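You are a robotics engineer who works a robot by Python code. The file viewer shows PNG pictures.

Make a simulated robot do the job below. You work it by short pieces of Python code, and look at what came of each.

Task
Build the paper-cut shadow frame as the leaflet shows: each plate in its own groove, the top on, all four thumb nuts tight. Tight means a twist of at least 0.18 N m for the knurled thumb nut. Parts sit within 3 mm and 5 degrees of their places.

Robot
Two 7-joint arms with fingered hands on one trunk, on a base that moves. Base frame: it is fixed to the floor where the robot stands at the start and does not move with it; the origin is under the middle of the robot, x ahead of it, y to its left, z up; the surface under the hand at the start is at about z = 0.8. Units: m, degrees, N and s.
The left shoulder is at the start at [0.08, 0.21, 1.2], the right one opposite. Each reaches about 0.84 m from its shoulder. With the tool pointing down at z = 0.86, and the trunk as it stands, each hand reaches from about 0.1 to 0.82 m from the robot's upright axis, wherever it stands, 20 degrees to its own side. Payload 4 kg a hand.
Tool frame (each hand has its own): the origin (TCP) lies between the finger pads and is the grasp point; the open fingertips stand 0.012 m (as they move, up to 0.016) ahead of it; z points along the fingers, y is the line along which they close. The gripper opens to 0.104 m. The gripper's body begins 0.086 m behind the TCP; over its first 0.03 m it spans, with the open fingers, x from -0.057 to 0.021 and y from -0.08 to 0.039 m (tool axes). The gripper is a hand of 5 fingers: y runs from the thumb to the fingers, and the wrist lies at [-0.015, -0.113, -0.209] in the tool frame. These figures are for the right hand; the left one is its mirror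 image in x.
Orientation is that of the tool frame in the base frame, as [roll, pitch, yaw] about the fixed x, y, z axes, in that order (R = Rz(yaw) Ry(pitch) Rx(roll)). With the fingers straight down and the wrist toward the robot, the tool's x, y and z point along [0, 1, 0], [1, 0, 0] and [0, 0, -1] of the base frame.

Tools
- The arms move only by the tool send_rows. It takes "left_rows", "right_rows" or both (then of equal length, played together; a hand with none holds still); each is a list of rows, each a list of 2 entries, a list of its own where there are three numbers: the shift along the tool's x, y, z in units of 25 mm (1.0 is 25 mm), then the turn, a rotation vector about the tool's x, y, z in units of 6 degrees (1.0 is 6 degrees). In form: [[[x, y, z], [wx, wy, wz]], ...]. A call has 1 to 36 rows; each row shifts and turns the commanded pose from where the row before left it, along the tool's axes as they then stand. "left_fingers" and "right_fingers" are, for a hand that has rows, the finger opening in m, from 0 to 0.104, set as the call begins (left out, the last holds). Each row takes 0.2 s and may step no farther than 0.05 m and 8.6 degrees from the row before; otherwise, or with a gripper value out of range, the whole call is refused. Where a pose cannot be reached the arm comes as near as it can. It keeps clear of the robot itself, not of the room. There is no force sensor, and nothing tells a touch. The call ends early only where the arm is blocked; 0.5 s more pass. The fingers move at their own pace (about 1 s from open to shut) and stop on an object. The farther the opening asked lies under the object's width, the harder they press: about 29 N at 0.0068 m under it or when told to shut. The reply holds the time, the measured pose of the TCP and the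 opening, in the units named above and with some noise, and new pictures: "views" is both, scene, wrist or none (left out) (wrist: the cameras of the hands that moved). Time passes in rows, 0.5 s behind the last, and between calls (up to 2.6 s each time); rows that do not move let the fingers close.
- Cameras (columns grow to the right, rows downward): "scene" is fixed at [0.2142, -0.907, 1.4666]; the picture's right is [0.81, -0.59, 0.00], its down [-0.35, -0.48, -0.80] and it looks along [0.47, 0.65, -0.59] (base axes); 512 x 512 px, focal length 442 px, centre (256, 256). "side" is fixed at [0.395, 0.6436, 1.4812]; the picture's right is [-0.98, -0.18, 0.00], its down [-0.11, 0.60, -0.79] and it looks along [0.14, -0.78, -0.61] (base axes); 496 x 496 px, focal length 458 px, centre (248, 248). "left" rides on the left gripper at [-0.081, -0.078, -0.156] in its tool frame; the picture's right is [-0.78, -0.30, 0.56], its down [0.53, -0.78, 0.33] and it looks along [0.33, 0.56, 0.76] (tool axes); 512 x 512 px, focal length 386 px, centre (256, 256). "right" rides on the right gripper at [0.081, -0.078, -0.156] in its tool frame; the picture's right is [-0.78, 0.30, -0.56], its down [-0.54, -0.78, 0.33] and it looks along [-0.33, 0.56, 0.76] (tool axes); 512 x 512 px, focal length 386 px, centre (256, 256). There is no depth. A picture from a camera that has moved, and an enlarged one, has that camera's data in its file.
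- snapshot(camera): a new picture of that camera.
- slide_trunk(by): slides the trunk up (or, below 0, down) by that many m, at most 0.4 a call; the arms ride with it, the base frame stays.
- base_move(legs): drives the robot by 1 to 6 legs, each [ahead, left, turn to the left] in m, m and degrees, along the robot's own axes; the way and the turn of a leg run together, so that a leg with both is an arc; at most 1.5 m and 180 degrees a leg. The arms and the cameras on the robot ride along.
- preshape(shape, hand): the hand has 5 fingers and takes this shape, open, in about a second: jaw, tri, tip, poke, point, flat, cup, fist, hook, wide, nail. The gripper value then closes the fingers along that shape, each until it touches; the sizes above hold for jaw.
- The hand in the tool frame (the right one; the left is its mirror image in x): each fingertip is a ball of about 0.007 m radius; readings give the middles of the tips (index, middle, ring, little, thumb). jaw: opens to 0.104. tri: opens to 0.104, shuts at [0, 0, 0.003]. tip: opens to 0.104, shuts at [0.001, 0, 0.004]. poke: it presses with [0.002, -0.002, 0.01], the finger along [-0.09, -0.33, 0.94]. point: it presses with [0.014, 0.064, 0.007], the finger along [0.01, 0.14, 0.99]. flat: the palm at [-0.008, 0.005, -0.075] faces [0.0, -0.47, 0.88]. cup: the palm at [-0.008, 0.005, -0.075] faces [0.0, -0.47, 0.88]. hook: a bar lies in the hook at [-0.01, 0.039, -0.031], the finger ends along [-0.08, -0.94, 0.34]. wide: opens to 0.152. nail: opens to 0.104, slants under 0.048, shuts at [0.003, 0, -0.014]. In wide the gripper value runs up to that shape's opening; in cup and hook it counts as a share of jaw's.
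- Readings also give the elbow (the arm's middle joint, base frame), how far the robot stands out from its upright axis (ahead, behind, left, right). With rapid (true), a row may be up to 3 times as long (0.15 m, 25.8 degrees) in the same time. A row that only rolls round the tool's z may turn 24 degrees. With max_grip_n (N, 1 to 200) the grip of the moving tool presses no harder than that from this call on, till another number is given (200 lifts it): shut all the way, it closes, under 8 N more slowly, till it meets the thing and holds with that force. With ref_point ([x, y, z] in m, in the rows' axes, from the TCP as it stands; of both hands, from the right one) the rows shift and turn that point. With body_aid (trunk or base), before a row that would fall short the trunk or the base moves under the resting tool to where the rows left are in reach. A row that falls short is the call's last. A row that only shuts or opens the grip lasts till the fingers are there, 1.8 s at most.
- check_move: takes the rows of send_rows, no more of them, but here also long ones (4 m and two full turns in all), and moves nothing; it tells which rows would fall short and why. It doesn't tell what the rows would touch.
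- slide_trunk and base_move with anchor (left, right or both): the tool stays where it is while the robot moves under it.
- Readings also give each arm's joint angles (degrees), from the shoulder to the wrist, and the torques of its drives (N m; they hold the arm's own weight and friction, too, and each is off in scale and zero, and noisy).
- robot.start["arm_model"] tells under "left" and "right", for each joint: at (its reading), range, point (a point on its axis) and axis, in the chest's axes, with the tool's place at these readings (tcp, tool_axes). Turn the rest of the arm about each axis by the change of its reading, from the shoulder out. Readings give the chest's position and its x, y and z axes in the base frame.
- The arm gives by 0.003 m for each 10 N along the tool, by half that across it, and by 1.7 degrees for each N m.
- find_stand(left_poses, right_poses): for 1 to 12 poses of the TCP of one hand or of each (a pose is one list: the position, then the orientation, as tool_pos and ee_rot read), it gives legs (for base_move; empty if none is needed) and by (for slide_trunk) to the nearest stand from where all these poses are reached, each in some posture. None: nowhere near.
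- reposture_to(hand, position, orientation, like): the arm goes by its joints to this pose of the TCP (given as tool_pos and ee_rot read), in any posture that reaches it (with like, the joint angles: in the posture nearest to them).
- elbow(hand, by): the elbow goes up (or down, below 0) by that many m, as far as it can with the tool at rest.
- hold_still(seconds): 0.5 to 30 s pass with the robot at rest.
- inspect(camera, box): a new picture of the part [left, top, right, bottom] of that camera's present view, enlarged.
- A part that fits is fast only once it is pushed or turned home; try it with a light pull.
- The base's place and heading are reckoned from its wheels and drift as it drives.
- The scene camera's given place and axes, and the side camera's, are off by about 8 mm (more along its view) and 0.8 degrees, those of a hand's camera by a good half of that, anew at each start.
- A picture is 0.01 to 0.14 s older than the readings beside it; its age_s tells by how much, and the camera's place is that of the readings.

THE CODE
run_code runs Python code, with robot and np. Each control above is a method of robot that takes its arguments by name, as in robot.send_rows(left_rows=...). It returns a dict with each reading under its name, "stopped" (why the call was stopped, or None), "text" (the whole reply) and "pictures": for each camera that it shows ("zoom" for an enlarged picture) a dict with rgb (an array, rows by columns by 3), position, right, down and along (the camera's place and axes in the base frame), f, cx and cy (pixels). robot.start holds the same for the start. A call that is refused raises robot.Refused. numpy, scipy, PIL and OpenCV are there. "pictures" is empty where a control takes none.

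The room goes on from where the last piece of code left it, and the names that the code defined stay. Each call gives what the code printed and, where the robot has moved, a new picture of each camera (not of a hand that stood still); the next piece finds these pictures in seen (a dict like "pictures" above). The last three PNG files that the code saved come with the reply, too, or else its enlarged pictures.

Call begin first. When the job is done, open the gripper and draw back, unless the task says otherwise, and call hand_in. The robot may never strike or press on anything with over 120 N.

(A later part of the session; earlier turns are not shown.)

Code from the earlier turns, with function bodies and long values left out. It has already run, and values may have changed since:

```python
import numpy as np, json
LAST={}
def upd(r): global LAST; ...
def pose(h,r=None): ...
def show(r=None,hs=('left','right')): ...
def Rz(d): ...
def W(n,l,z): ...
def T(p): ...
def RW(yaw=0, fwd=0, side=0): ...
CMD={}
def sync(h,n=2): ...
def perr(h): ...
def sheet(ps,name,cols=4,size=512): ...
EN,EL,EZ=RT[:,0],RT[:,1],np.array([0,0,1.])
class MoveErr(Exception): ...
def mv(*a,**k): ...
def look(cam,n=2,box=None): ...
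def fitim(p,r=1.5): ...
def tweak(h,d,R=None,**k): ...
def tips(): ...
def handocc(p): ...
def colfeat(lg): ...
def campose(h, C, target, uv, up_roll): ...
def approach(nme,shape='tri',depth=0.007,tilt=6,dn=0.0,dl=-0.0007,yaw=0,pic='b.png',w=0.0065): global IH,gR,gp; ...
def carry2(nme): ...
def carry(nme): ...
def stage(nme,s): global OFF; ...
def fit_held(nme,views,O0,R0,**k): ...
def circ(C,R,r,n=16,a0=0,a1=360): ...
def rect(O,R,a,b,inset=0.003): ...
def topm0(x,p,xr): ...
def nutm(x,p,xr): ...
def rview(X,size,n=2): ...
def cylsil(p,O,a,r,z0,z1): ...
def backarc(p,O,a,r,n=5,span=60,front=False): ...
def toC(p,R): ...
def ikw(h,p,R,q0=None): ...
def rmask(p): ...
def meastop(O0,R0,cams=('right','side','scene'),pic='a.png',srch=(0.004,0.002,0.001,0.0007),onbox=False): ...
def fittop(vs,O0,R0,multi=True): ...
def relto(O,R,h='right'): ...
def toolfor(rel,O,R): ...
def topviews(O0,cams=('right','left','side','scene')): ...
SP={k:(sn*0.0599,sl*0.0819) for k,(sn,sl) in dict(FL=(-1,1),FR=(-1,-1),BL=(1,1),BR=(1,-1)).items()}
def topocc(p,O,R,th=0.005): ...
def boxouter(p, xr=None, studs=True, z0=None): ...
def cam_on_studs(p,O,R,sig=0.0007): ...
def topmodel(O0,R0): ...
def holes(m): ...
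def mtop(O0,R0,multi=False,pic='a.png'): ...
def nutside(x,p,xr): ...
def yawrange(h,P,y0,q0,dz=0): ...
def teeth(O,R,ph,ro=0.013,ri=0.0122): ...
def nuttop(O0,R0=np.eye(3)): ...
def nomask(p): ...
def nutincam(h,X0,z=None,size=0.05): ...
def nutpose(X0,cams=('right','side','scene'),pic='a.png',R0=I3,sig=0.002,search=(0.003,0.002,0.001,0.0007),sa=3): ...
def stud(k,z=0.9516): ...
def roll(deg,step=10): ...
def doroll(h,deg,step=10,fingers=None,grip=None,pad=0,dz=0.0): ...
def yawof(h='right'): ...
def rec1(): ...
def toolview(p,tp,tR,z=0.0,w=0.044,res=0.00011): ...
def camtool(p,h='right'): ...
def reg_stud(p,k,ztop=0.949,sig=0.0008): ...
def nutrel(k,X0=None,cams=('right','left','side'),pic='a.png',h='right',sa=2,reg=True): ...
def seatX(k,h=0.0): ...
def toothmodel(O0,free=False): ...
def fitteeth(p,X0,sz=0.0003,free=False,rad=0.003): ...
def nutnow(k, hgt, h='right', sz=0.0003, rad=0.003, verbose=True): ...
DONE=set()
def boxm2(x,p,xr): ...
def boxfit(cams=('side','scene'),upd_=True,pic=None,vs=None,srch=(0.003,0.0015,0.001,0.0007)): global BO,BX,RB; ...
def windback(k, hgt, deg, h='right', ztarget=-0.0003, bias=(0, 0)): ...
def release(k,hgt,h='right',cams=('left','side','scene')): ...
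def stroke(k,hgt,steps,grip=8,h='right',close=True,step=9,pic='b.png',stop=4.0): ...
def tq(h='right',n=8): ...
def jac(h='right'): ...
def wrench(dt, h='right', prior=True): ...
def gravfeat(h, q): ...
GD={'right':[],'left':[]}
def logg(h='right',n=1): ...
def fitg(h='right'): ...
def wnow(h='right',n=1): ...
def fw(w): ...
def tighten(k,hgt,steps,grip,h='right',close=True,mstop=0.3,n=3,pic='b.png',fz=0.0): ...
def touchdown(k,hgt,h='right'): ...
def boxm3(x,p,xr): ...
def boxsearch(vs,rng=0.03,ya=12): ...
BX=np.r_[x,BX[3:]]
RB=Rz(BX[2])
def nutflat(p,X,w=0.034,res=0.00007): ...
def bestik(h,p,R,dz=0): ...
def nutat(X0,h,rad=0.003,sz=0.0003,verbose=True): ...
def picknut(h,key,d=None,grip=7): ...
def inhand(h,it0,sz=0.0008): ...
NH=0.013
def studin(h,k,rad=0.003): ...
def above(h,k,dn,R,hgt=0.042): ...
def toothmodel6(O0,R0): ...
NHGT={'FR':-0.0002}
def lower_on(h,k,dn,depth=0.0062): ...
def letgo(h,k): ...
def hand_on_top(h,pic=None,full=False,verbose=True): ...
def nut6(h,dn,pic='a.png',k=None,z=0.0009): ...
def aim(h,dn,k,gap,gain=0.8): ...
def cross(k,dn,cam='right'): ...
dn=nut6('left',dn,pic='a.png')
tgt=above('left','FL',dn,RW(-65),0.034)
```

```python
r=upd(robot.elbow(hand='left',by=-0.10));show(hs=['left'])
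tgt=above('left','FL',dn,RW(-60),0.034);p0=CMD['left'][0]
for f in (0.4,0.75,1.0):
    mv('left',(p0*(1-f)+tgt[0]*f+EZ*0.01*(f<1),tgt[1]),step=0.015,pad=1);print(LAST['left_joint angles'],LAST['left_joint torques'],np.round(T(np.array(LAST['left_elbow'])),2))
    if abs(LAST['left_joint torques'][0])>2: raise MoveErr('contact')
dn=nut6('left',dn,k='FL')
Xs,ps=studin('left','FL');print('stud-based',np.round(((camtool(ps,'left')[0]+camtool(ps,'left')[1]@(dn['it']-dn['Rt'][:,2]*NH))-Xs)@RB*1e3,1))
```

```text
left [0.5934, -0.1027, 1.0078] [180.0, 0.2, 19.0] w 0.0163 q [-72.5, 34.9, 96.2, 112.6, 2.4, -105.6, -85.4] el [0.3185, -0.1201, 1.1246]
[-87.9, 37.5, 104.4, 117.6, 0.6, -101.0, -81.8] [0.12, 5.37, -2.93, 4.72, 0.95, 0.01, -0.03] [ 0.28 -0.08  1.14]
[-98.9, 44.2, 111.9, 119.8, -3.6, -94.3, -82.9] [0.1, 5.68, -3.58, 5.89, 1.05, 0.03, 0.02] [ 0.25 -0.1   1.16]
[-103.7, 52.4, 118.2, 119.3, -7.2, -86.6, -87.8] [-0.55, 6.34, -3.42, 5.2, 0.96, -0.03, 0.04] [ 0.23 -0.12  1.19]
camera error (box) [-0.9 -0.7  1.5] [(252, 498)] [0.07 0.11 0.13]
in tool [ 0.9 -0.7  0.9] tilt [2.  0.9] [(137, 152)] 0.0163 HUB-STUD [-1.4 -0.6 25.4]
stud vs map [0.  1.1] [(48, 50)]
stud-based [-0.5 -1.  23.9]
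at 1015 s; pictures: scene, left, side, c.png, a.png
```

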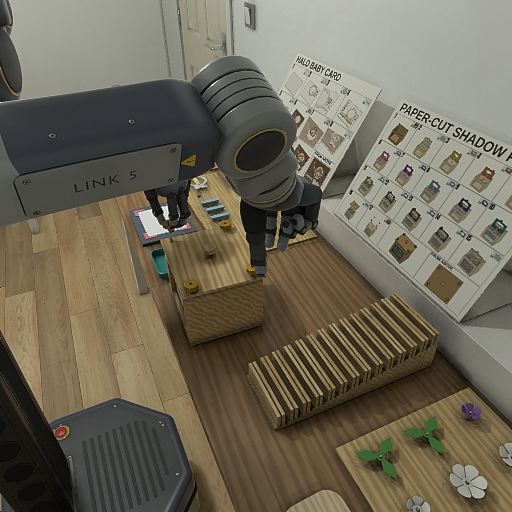

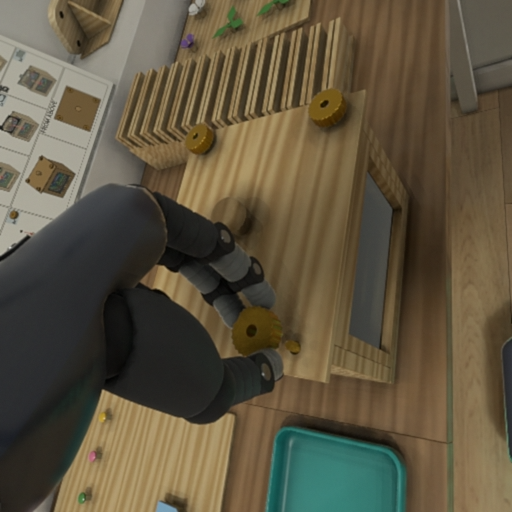

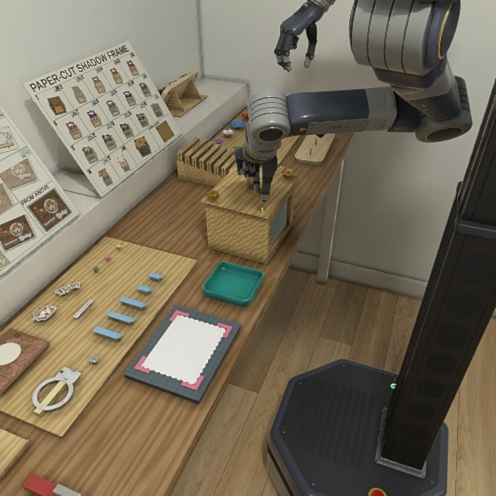

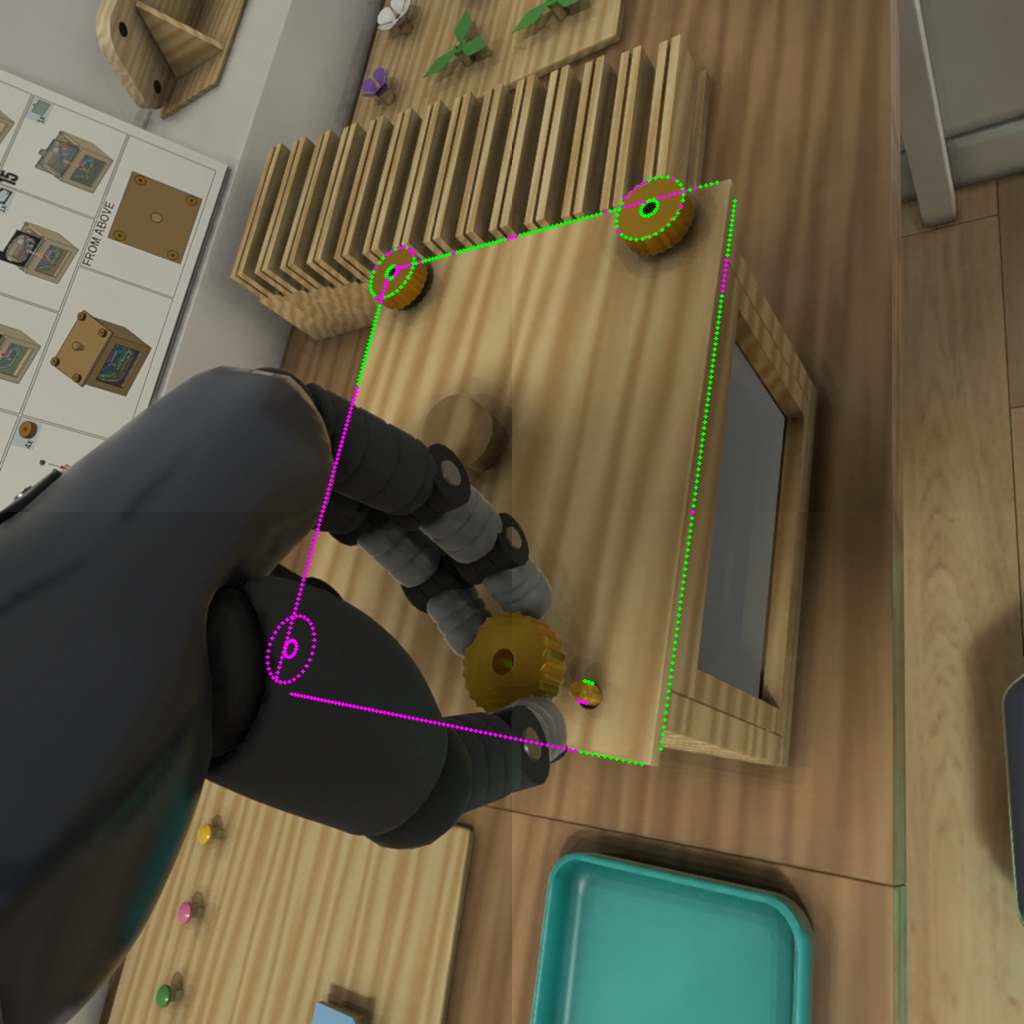

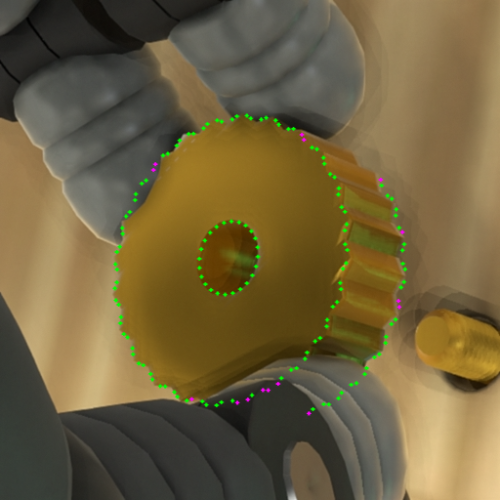

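```python
mv('left',(*aim('left',dn,'FL',0.003,0.7),0.005),pad=1);print(LAST['left_joint angles'],LAST['left_joint torques'])
dn=nut6('left',dn,k='FL');x=cross('FL',dn,'side')
```

```text
[-99.4, 58.9, 124.2, 116.4, -8.5, -80.8, -99.1] [-0.31, 7.33, -2.91, 4.99, 0.98, -0.15, 0.04]
camera error (box) [-0.6 -0.2  0.6] [(226, 498)] [0.08 0.15 0.14]
in tool [ 0.4 -0.8  0.9] tilt [0.1 0.1] [(143, 154)] 0.016 HUB-STUD [0.3 0.4 3. ]
('side', array([0.1, 0.1]), (6, 14), False)
 other camera says nut is further by [-0.   0.3 -0.5] [(46, 92)] -> hub-stud [0.3 0.7 2.5]
at 1016 s; pictures: scene, left, side, c.png, a.png, b.png
```

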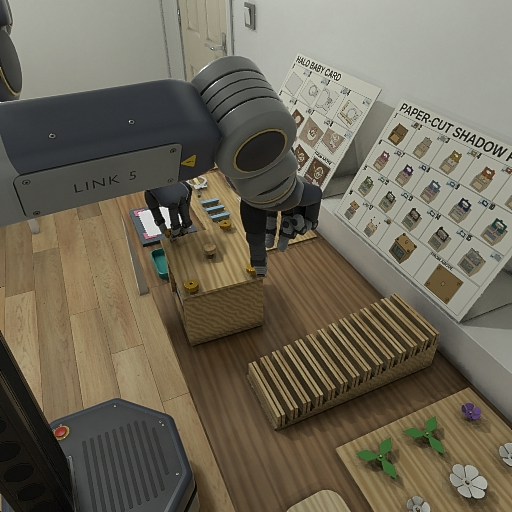

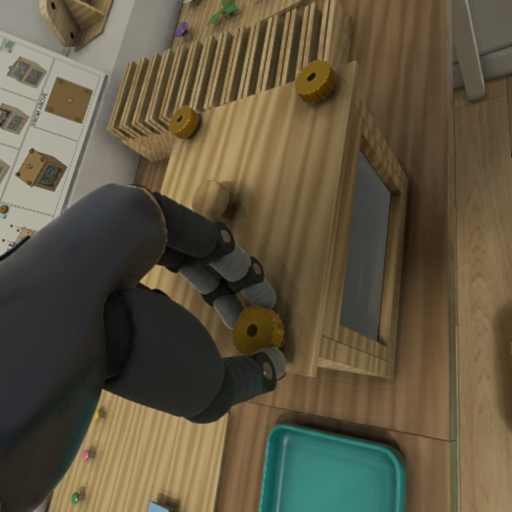

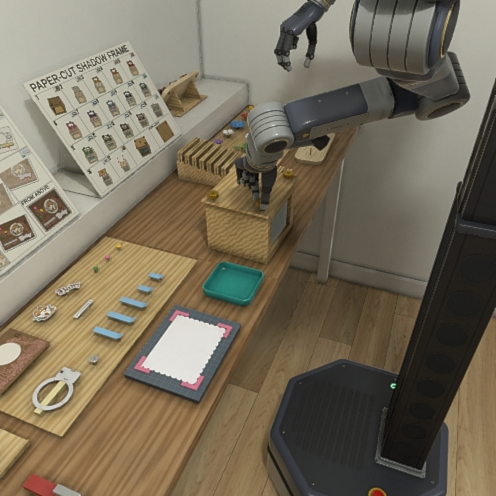

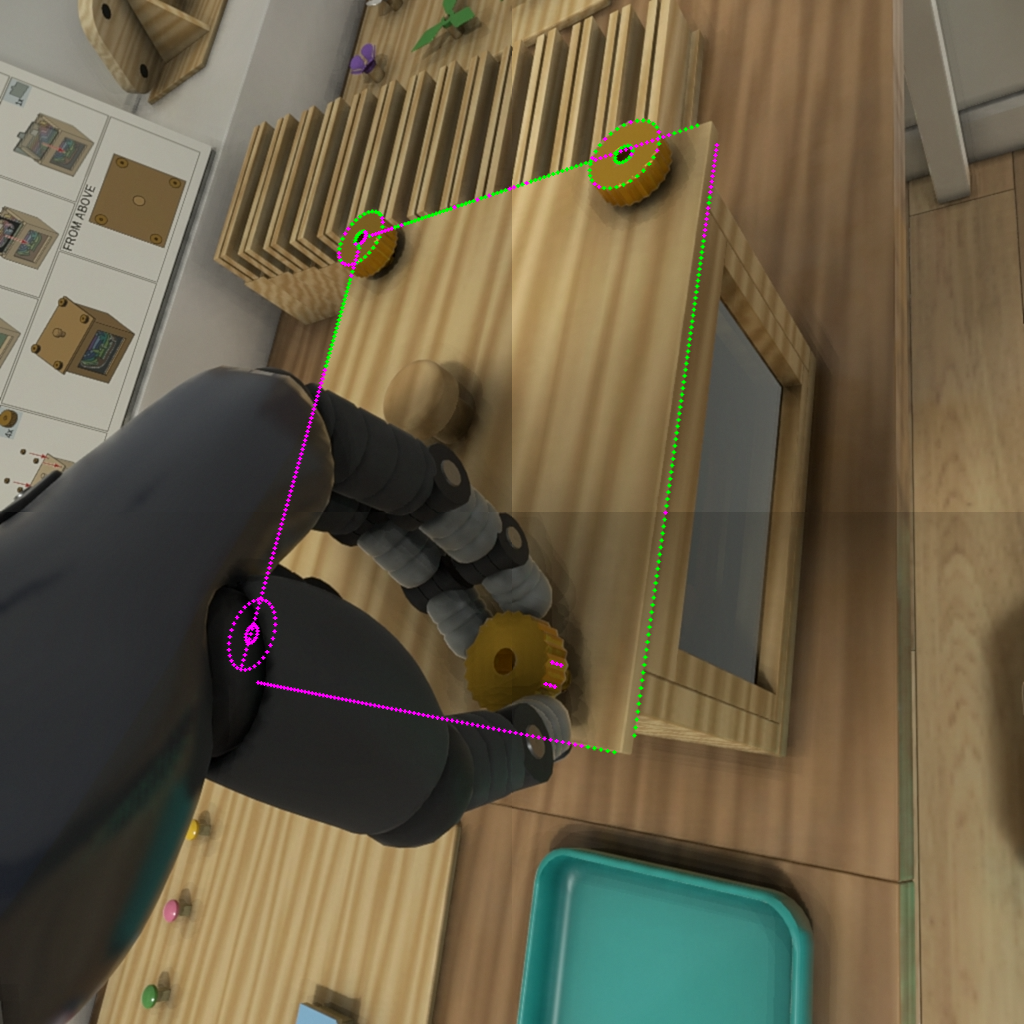

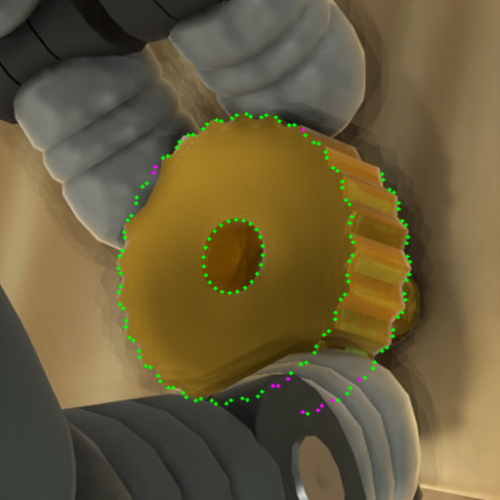

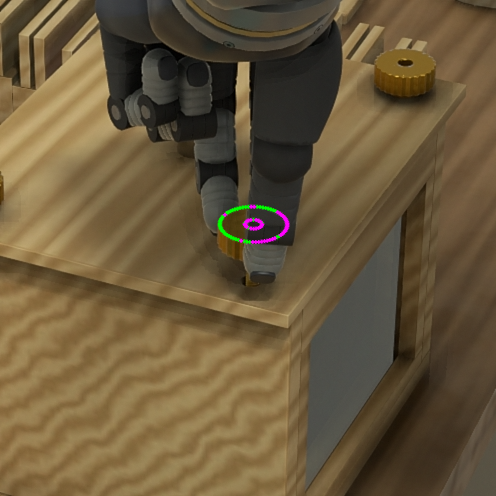

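```python
dn=lower_on('left','FL',dn)
```

```text
camera error (box) [-0.3  0.6  0.8] [(211, 498)] [0.1  0.21 0.18]
in tool [ 0.8 -0.8  0.9] tilt [-0.5 -1.3] [(142, 154)] 0.0163 HUB-STUD [0.1 0.4 0.5]
    F [-0.5  0.1 -0.7] M [0.06 0.04 0.04]
camera error (box) [-0.   0.3  1.4] [(222, 498)] [0.09 0.22 0.18]
in tool [ 0.8 -0.8  0.9] tilt [ 0.5 -0.8] [(142, 154)] 0.0163 HUB-STUD [ 0.4  0.3 -1.8]
    F [0.8 0.5 0.6] M [ 0.01 -0.01 -0.01]
camera error (box) [-0.3  0.   1.3] [(219, 498)] [0.1  0.27 0.21]
in tool [ 0.8 -0.9  0.9] tilt [ 0.2 -1.2] [(144, 154)] 0.0164 HUB-STUD [ 0.4  0.2 -3.5]
    F [0.1 1.2 1.1] M [ 0.01  0.04 -0.  ]
camera error (box) [-0.  -0.2  0.6] [(216, 498)] [0.1  0.28 0.21]
in tool [ 0.6 -1.2  0.9] tilt [ 0.3 -0.4] [(142, 154)] 0.0164 HUB-STUD [-0.6  0.3 -6.5]
    F [-0.1  2.1  0.1] M [ 0.04  0.09 -0.02]
at 1020 s; pictures: scene, left, side, c.png, a.png
```

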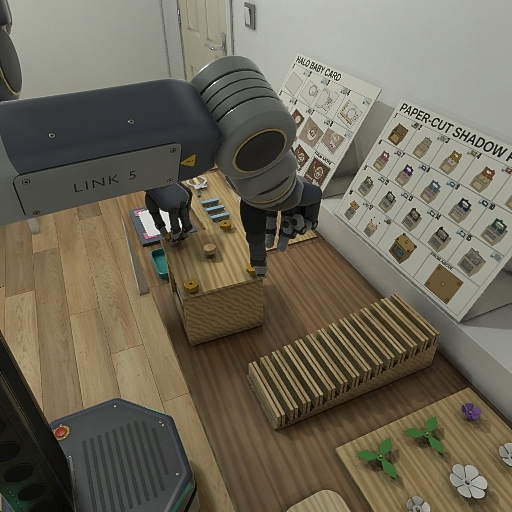

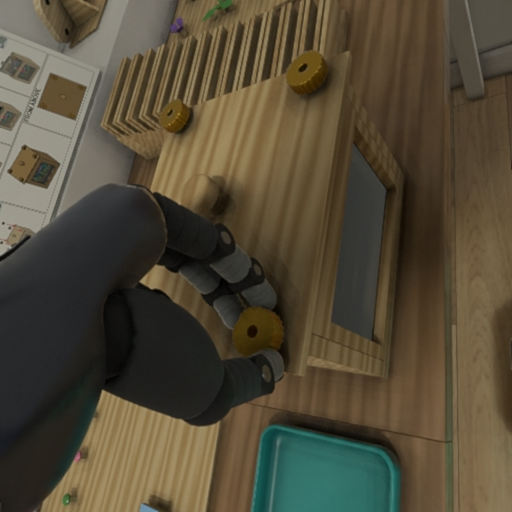

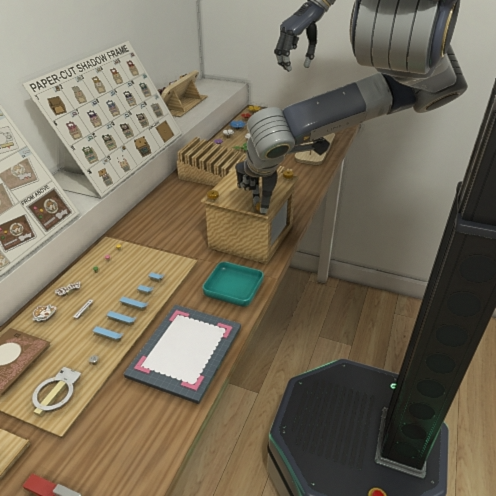

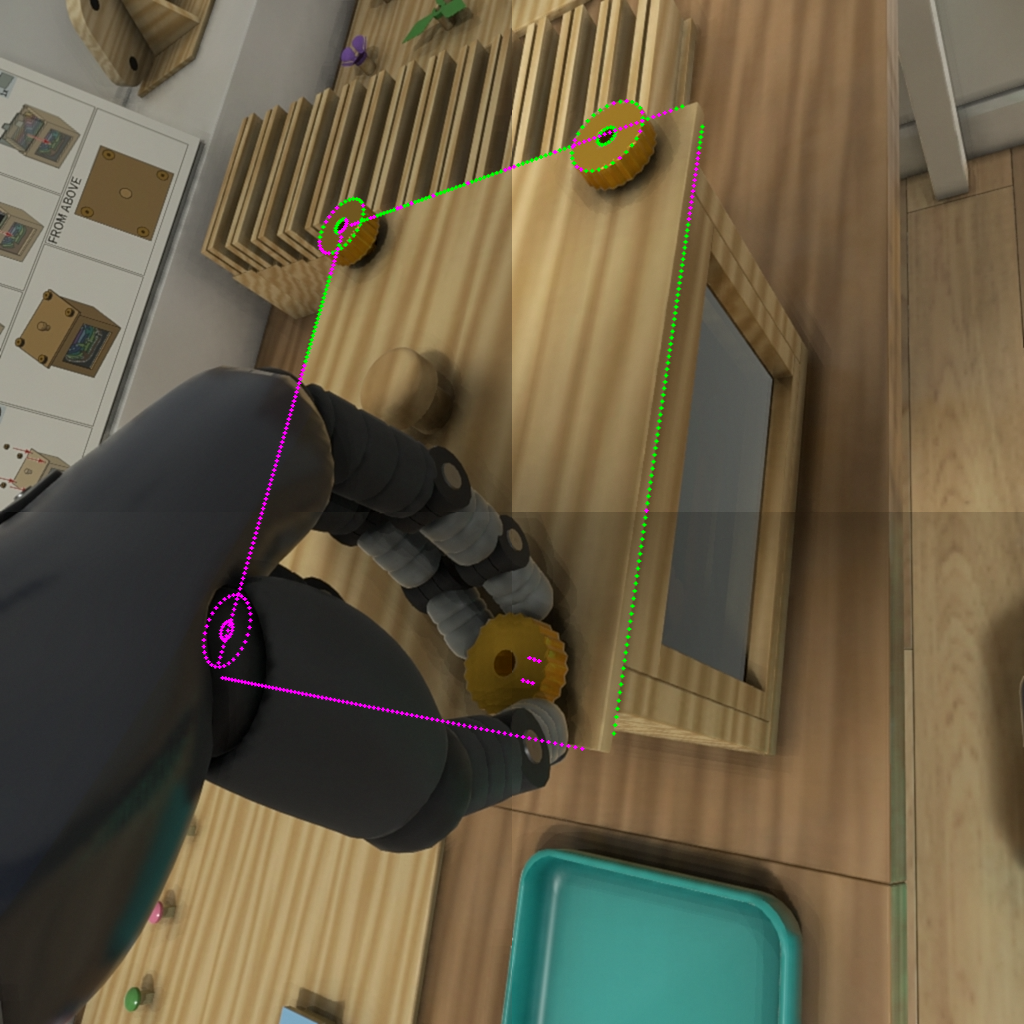

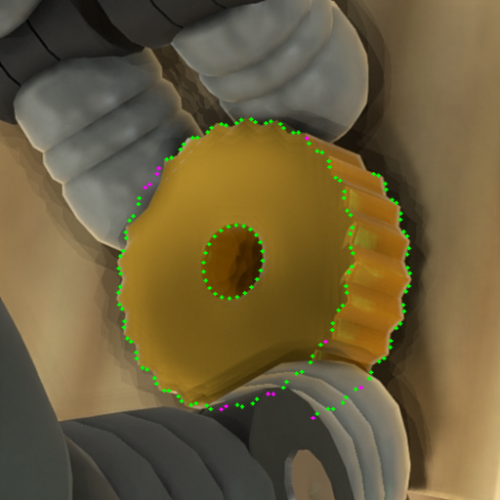

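```python
letgo('left','FL')
mv('left',[(CMD['left'][0]+EZ*0.02+EN*0.02,CMD['left'][1],0.015),(W(0.61,0.05,1.02),RW(-55),0.02),(W(0.63,0.34,1.0),RW(-20),0.03)],pad=1);show(hs=['left']);print(LAST['left_joint torques'],LAST['chest position'],T(np.array(LAST['left_elbow'])))
for y in(-20,0,20): print(y,bestik('left',W(0.60,0.42,1.0),RW(y)))
boxfit(('side',),upd_=False)
```

```text
camera error (box) [ 0.1 -0.2  0.8] [(250, 498)] [0.08 0.12 0.13]
nut in tool [ 0.5 -0.8 32. ] vs map [0.  0.2 0. ] phase 6.4 (151, 154) w 0.0368 perr [-0.4  1.  -0. ]
nut vs stud [0.  0.2 5.6]
left [0.6828, 0.2181, 1.0003] [-179.6, 0.3, 59.4] w 0.0368 q [1.0, 53.6, 87.9, 89.5, -18.3, -102.8, -104.7] el [0.5534, -0.0068, 1.1937]
[-1.02, 10.57, -3.54, 4.3, 0.92, -0.09, -0.07] [0.2008, -0.1392, 1.3695] [0.5452 0.0951 1.1937]
-20 [(np.float64(0.0), 17, [19, 68, 97, 78, -38, -98, -121], [0.57, 0.19, 1.26])]
0 [(np.float64(0.0), 22, [11, 61, 95, 88, -25, -93, -102], [0.56, 0.14, 1.23])]
20 [(np.float64(0.0), 32, [2, 54, 93, 95, -18, -83, -80], [0.55, 0.1, 1.2])]
box shift [ 0.1 -0. ] yaw 0.09 [(78, 100)] [0.58 2.84 0.39]
at 1027 s; pictures: scene, left, side, a.png
```

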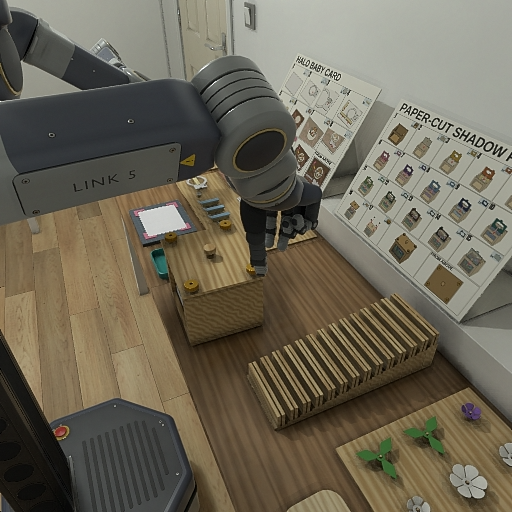

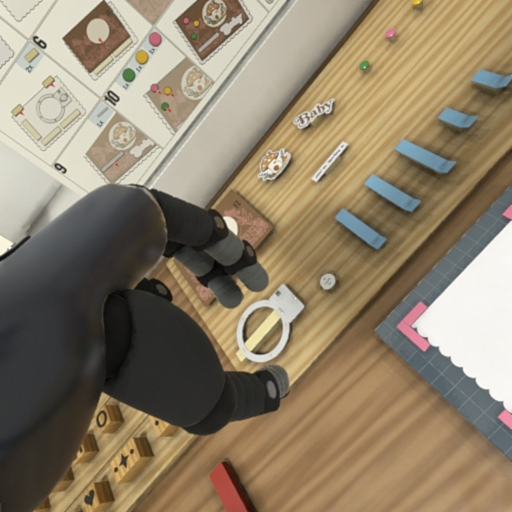

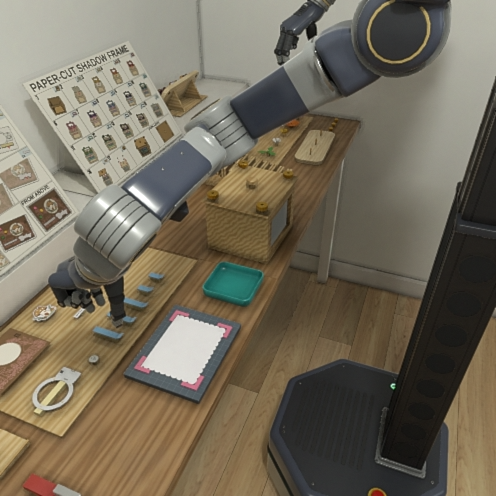

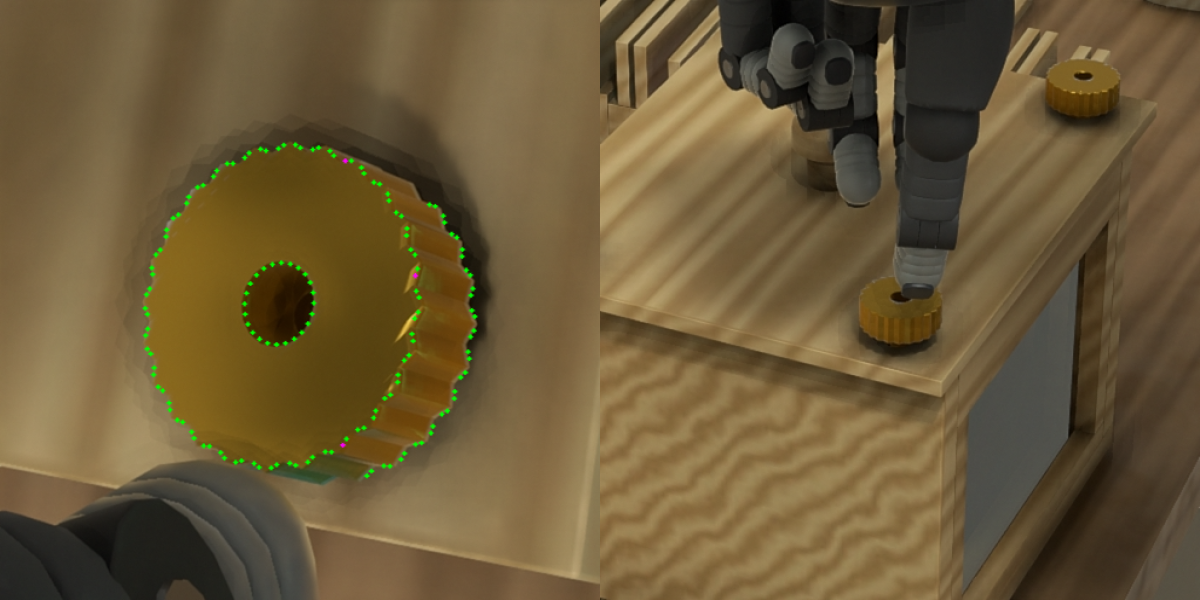

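```python
print(bestik('left',W(0.36,0.50,0.95),RW(70)))
mv('left',[(W(0.55,0.46,0.99),RW(20)),(W(0.37,0.52,0.96),RW(70))],pad=1);show(hs=['left']);print(T(np.array(LAST['left_elbow'])),LAST['left_joint torques'])
upd(robot.slide_trunk(by=float(1.335-LAST['chest position'][2])));sync('right',1);sync('left',1)
mv('right',[(W(0.62,-0.32,1.04),RW(60)),(seatX('BR',0.035),RW(90),0.02)],fingers=0.04,pad=1);show(hs=['right']);print(LAST["right joints allow a turn about the tool's z of"])
print(robot.check_move(right_rows=roll(-120,10))['text'][:200]);print(robot.check_move(right_rows=roll(120,10))['text'][:200])
```

```text
[(np.float64(0.0), 45, [25, 10, 71, 100, 8, -70, -29], [0.35, 0.11, 1.07])]
left [0.4607, 0.4441, 0.9615] [-180.0, 0.0, 149.4] w 0.0368 q [28.3, 55.7, 105.5, 96.9, -18.2, -66.9, -72.9] el [0.5617, 0.1103, 1.2056]
[0.5318 0.2117 1.2056] [-0.88, 9.28, -4.04, 4.82, 0.75, 0.35, -0.04]
right [0.5841, -0.3718, 0.9877] [-179.8, 0.0, 169.1] w 0.0396 q [59.0, 72.4, -102.2, 92.9, 104.8, -59.2, -64.4] el [0.3217, -0.6368, 1.2452]
[140.0, -140.0]
every row is in reach
right fingertips at the last pose, as now bent (base frame): [[0.562, -0.388, 0.984], [0.556, -0.371, 0.984], [0.583, -0.345, 1.043], [0.58, -0.334, 1.05], [0.611, -0.362, 0.985]
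every row is in reach
right fingertips at the last pose, as now bent (base frame): [[0.611, -0.382, 0.984], [0.599, -0.395, 0.984], [0.563, -0.385, 1.043], [0.555, -0.393, 1.05], [0.563, -0.353, 0.985
at 1036 s; pictures: scene, right, left, side
```

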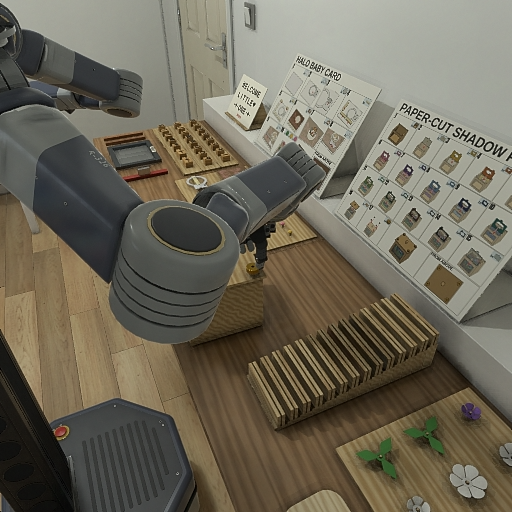

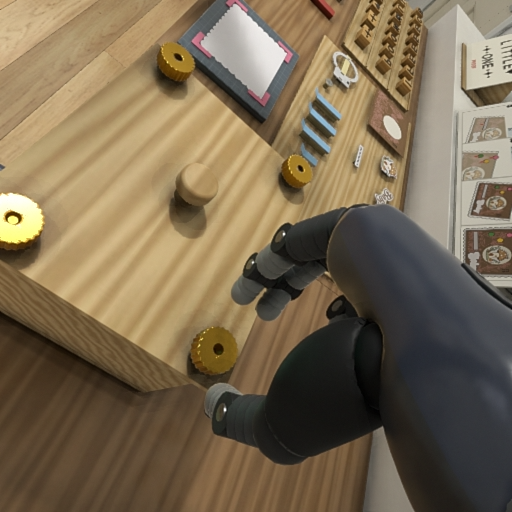

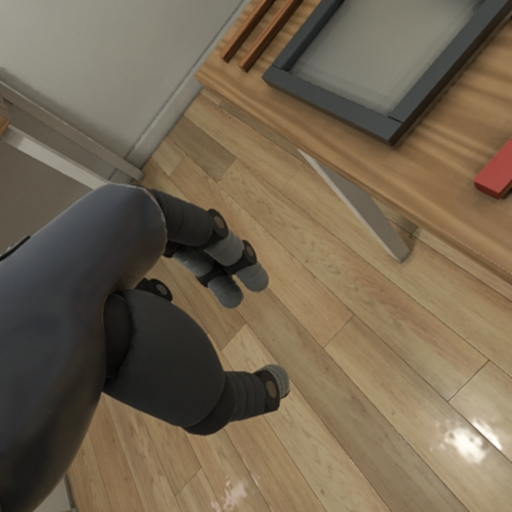

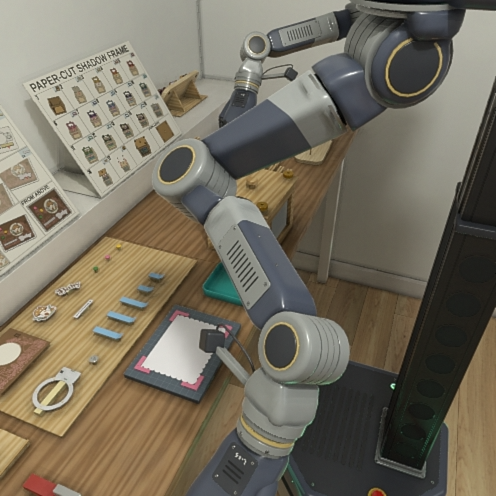

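```python
import inspect as _ins
r=robot.elbow(hand='left',by=-0.13)
print(r['text'][:1500])
```

```text
time: 1038.1
left_tool_pos: [0.4603, 0.4438, 0.9255]
left_ee_rot: [-179.7, 0.0, 149.4]
left_gripper_width: 0.0368
left_shape: tri
left_fingertips: [[-0.0094, 0.0259, 0.0036], [0.0093, 0.0267, 0.0044], [0.0247, -0.0075, -0.0557], [0.0361, -0.0083, -0.0618], [0.0, -0.0271, 0.0034]]
left_joint angles: [34.4, 16.9, 63.7, 96.7, 3.3, -72.1, -31.5]
left_joint torques: [-0.59, 6.61, -1.19, 7.48, 0.53, 0.71, -0.02]
left_elbow: [0.3955, 0.0677, 1.0463]
right_tool_pos: [0.5836, -0.3721, 0.9881]
right_ee_rot: [-179.8, 0.1, 169.1]
right_gripper_width: 0.0396
right_shape: tri
right_fingertips: [[0.0085, 0.0262, 0.0038], [-0.0094, 0.0274, 0.0037], [-0.0255, -0.007, -0.0554], [-0.0351, -0.0078, -0.0619], [-0.001, -0.0277, 0.003]]
right_joint angles: [58.9, 72.3, -102.3, 92.8, 104.8, -59.2, -64.6]
right_joint torques: [-0.08, 10.61, 4.81, 2.28, 0.81, 0.37, 0.0]
right_elbow: [0.3208, -0.6337, 1.2474]
trunk travel left (down, up): [-0.71, 0.13]
robot x, y, heading: [0.1979, -0.1397, -10.6]
stands out: [0.485, 0.27, 0.686, 0.535]
chest position: [0.2005, -0.1389, 1.335]
chest axes: [[0.9828, -0.1846, -0.0014], [0.1846, 0.9828, -0.0001], [0.0014, -0.0002, 1.0]]
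at 1038 s; pictures: scene, side
```

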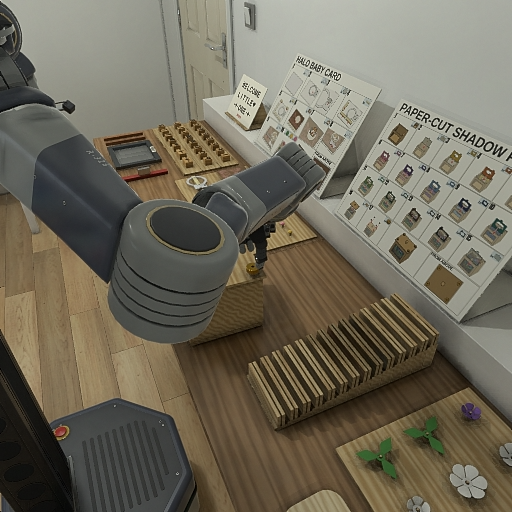

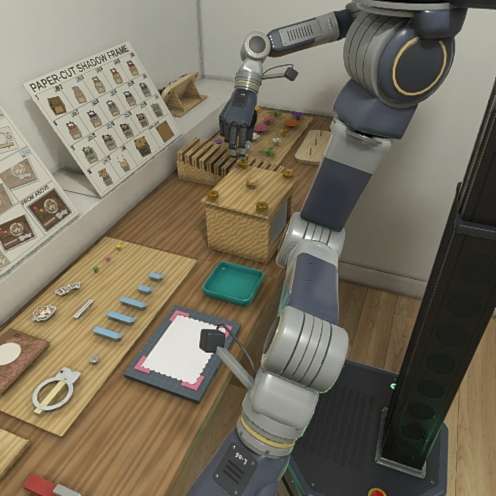

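```python
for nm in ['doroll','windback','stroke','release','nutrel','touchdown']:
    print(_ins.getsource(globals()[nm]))
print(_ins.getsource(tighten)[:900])
print(NHGT,DONE,SP,BX,CMD['right'][0],perr('right'))
```

```text
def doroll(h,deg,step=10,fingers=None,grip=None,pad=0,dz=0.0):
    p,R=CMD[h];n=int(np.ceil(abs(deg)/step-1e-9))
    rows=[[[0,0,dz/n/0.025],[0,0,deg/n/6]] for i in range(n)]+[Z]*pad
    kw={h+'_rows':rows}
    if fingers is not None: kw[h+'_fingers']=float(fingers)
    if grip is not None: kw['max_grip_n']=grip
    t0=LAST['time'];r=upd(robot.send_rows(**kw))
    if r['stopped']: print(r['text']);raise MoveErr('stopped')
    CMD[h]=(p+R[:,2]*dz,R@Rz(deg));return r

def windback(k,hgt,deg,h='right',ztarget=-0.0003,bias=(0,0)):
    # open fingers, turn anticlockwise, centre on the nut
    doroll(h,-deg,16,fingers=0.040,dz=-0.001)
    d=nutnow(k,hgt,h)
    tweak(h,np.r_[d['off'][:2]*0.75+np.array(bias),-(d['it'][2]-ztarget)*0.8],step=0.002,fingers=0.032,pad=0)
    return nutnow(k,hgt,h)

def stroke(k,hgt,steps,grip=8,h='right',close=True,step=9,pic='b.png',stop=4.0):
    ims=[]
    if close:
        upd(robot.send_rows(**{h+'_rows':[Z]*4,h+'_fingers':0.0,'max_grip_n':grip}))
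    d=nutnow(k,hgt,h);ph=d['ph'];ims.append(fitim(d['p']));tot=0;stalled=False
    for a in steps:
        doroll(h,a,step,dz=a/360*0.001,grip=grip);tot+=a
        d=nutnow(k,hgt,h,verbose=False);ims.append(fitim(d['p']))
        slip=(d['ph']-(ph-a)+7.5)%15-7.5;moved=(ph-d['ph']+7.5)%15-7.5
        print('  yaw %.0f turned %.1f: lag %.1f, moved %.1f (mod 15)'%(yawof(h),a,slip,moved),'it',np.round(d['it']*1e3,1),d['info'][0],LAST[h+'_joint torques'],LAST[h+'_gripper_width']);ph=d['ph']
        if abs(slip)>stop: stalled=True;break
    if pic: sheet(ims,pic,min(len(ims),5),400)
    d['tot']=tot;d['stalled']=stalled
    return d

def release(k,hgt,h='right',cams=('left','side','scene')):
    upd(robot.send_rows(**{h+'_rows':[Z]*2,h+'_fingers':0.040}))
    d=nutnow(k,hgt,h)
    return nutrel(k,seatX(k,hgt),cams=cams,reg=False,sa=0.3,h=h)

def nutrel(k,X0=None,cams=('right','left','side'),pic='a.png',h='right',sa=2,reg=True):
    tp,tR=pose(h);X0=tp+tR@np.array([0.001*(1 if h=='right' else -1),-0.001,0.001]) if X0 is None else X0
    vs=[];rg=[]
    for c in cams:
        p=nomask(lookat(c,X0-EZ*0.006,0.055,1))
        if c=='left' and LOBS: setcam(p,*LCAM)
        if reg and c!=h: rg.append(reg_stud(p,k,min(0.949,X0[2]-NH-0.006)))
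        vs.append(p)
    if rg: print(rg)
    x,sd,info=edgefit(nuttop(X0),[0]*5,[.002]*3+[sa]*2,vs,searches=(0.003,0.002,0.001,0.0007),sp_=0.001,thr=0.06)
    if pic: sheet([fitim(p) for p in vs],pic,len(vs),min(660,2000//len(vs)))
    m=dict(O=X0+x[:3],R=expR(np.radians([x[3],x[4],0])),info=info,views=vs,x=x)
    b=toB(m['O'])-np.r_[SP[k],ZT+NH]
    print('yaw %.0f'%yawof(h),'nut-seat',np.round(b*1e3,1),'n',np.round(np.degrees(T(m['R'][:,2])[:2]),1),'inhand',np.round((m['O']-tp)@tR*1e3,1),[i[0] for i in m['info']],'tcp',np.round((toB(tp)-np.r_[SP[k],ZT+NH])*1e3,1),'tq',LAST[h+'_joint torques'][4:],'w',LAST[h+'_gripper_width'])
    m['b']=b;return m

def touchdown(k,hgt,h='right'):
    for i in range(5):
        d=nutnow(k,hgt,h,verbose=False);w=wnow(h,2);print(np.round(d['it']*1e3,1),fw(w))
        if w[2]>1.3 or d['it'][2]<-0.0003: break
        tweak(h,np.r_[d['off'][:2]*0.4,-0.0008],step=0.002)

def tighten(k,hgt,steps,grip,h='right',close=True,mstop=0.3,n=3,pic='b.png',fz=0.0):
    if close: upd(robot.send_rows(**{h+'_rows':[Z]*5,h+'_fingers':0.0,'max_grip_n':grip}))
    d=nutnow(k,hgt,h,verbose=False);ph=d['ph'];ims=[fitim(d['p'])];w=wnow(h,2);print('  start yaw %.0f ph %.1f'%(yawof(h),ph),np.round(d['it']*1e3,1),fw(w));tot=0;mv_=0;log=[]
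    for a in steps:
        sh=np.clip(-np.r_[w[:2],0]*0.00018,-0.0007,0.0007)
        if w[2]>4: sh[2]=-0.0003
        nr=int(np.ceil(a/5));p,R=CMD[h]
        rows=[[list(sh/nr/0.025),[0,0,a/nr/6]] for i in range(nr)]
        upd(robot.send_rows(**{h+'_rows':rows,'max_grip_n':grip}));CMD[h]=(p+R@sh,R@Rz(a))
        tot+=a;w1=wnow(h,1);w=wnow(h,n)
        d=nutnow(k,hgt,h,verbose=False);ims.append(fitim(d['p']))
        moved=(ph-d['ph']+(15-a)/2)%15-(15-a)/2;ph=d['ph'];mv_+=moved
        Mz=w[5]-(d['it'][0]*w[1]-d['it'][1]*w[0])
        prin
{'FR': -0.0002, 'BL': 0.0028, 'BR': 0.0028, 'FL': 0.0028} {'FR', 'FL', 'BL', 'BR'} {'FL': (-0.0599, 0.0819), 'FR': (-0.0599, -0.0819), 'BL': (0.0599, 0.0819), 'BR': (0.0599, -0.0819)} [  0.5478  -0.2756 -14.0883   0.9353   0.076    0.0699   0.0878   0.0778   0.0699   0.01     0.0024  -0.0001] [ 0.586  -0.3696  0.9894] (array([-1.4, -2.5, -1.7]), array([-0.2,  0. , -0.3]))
at 1038 s; pictures: none, as the robot has not moved
```

```python
sync('right') if len(_ins.signature(sync).parameters) else sync()
print(CMD['right'][0],yawof('right'))
k='BR'
X=seatX(k,0.0028)
mv('right',(X+EZ*0.022,RW(90)),fingers=0.04)
GD['right']=[]
logg('right',4)
for i in range(5):
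    doroll('right',-23,8); logg('right',4); print(round(yawof('right')),LAST['right_joint angles'],perr('right')[0])
d=nutnow(k,0.0028)
sheet([fitim(d['p']),look('right',1)],'a.png',2,700)
```

```text
[ 0.5839 -0.3721  0.9881] 89.69965093290905
113 [49.6, 72.0, -99.8, 81.6, 111.4, -73.1, -87.9] [ 0.3 -0.7  0.2]
136 [40.3, 73.1, -98.8, 73.1, 112.4, -85.5, -106.4] [ 0.8 -0.5 -0.3]
159 [31.6, 75.2, -99.9, 67.4, 111.2, -95.4, -123.5] [ 0.5 -0.2 -0. ]
-178 [24.3, 76.5, -102.0, 65.2, 106.2, -102.0, -139.8] [ 1.2  1.4 -0.4]
-155 [19.3, 78.7, -105.2, 67.4, 100.5, -105.6, -155.4] [ 1.3  1.3 -0.5]
yaw -155 nut in tool [ 0.1  1.7 21.7] box [-1.5 -0.9] phase 13.8 (128, 154) tq [-0.28, 13.3, 3.45, 0.95, 0.46, -0.78, -0.01] w 0.0396
at 1054 s; pictures: scene, right, side, a.png
```

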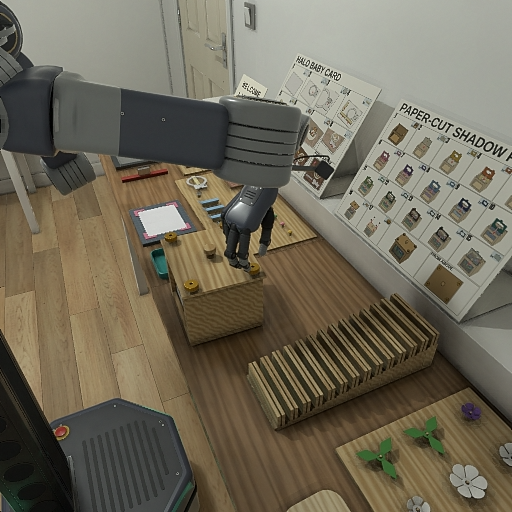

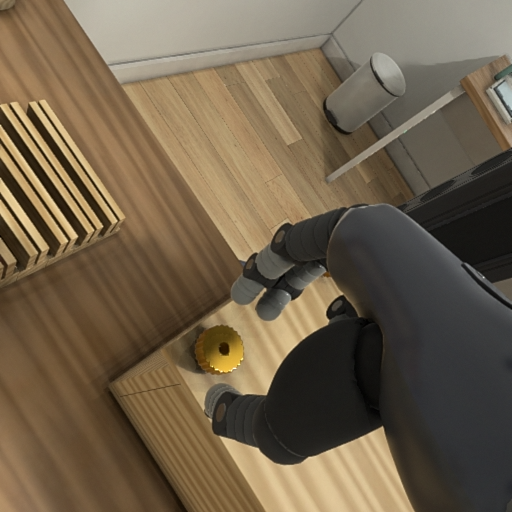

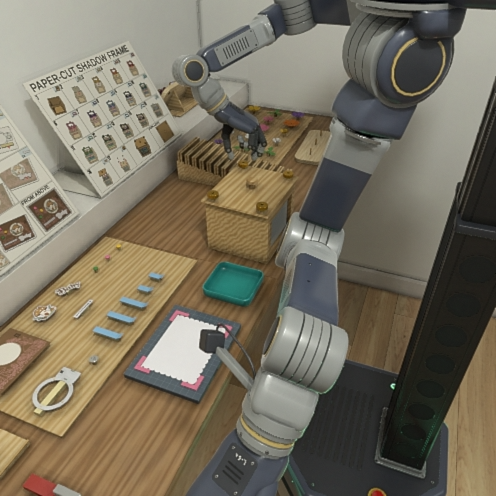

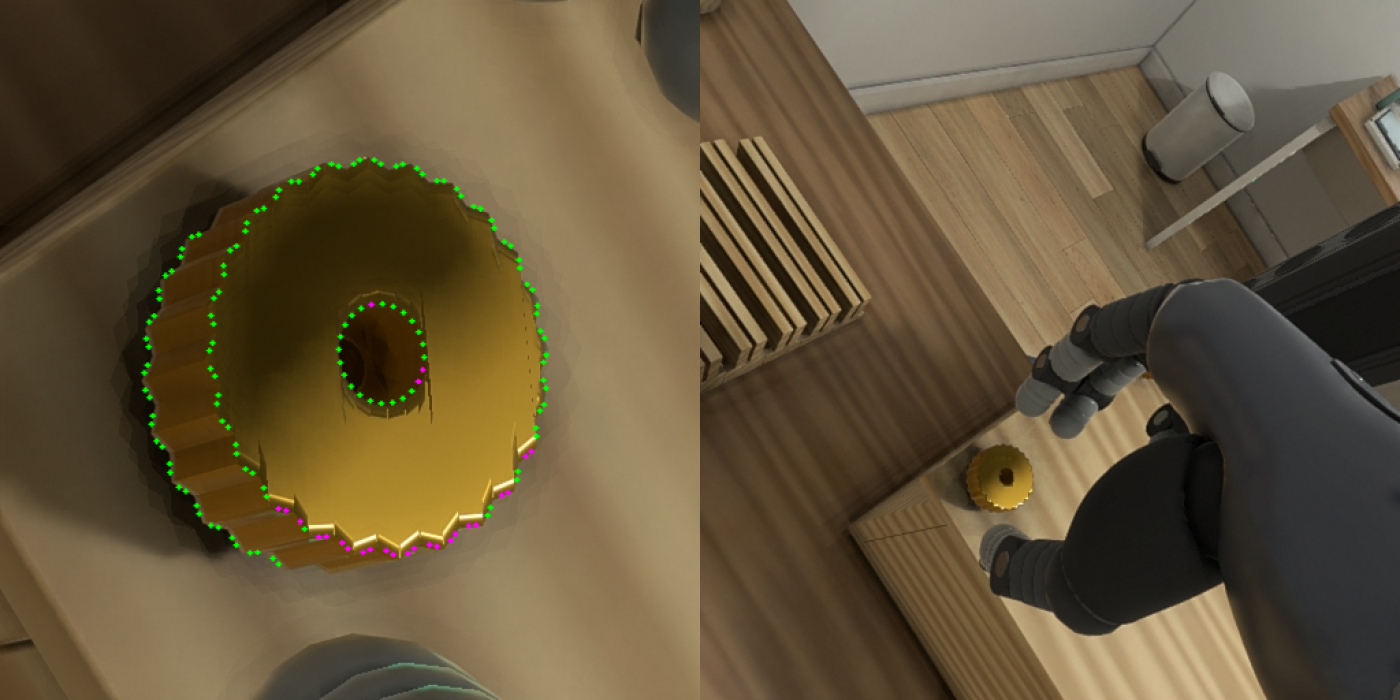

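```python
tweak('right',np.r_[d['off'][:2]*0.8,-0.018],step=0.005)
d=nutnow(k,0.0028)
tweak('right',np.r_[d['off'][:2]*0.75,-(d['it'][2]+0.0003)*0.9],step=0.002,fingers=0.032)
d=nutnow(k,0.0028); logg('right',4)
m=nutrel(k,seatX(k,0.0028),cams=('side','scene'),reg=False,sa=0.3,pic='b.png')
sheet([fitim(d['p']),nutflat(d['p'],d['X'])],'a.png',2,600)
```

```text
yaw -155 nut in tool [0.5 0.5 4. ] box [-0.2 -0.7] phase 13.6 (153, 154) tq [-0.38, 13.21, 3.38, 0.38, 0.38, -0.66, -0.03] w 0.0396
yaw -155 nut in tool [-0.2 -0.1 -0.3] box [0.  0.3] phase 13.4 (150, 154) tq [0.06, 13.04, 3.43, 1.09, 0.39, -0.74, -0.01] w 0.0329
yaw -155 nut-seat [0.2 0.4 3. ] n [-0.   0.1] inhand [ 0.4 -1.   0.1] [73, 73] tcp [-0.9  0.3  3.1] tq [0.43, -0.71, -0.04] w 0.0323
at 1057 s; pictures: scene, right, side, b.png, a.png
```

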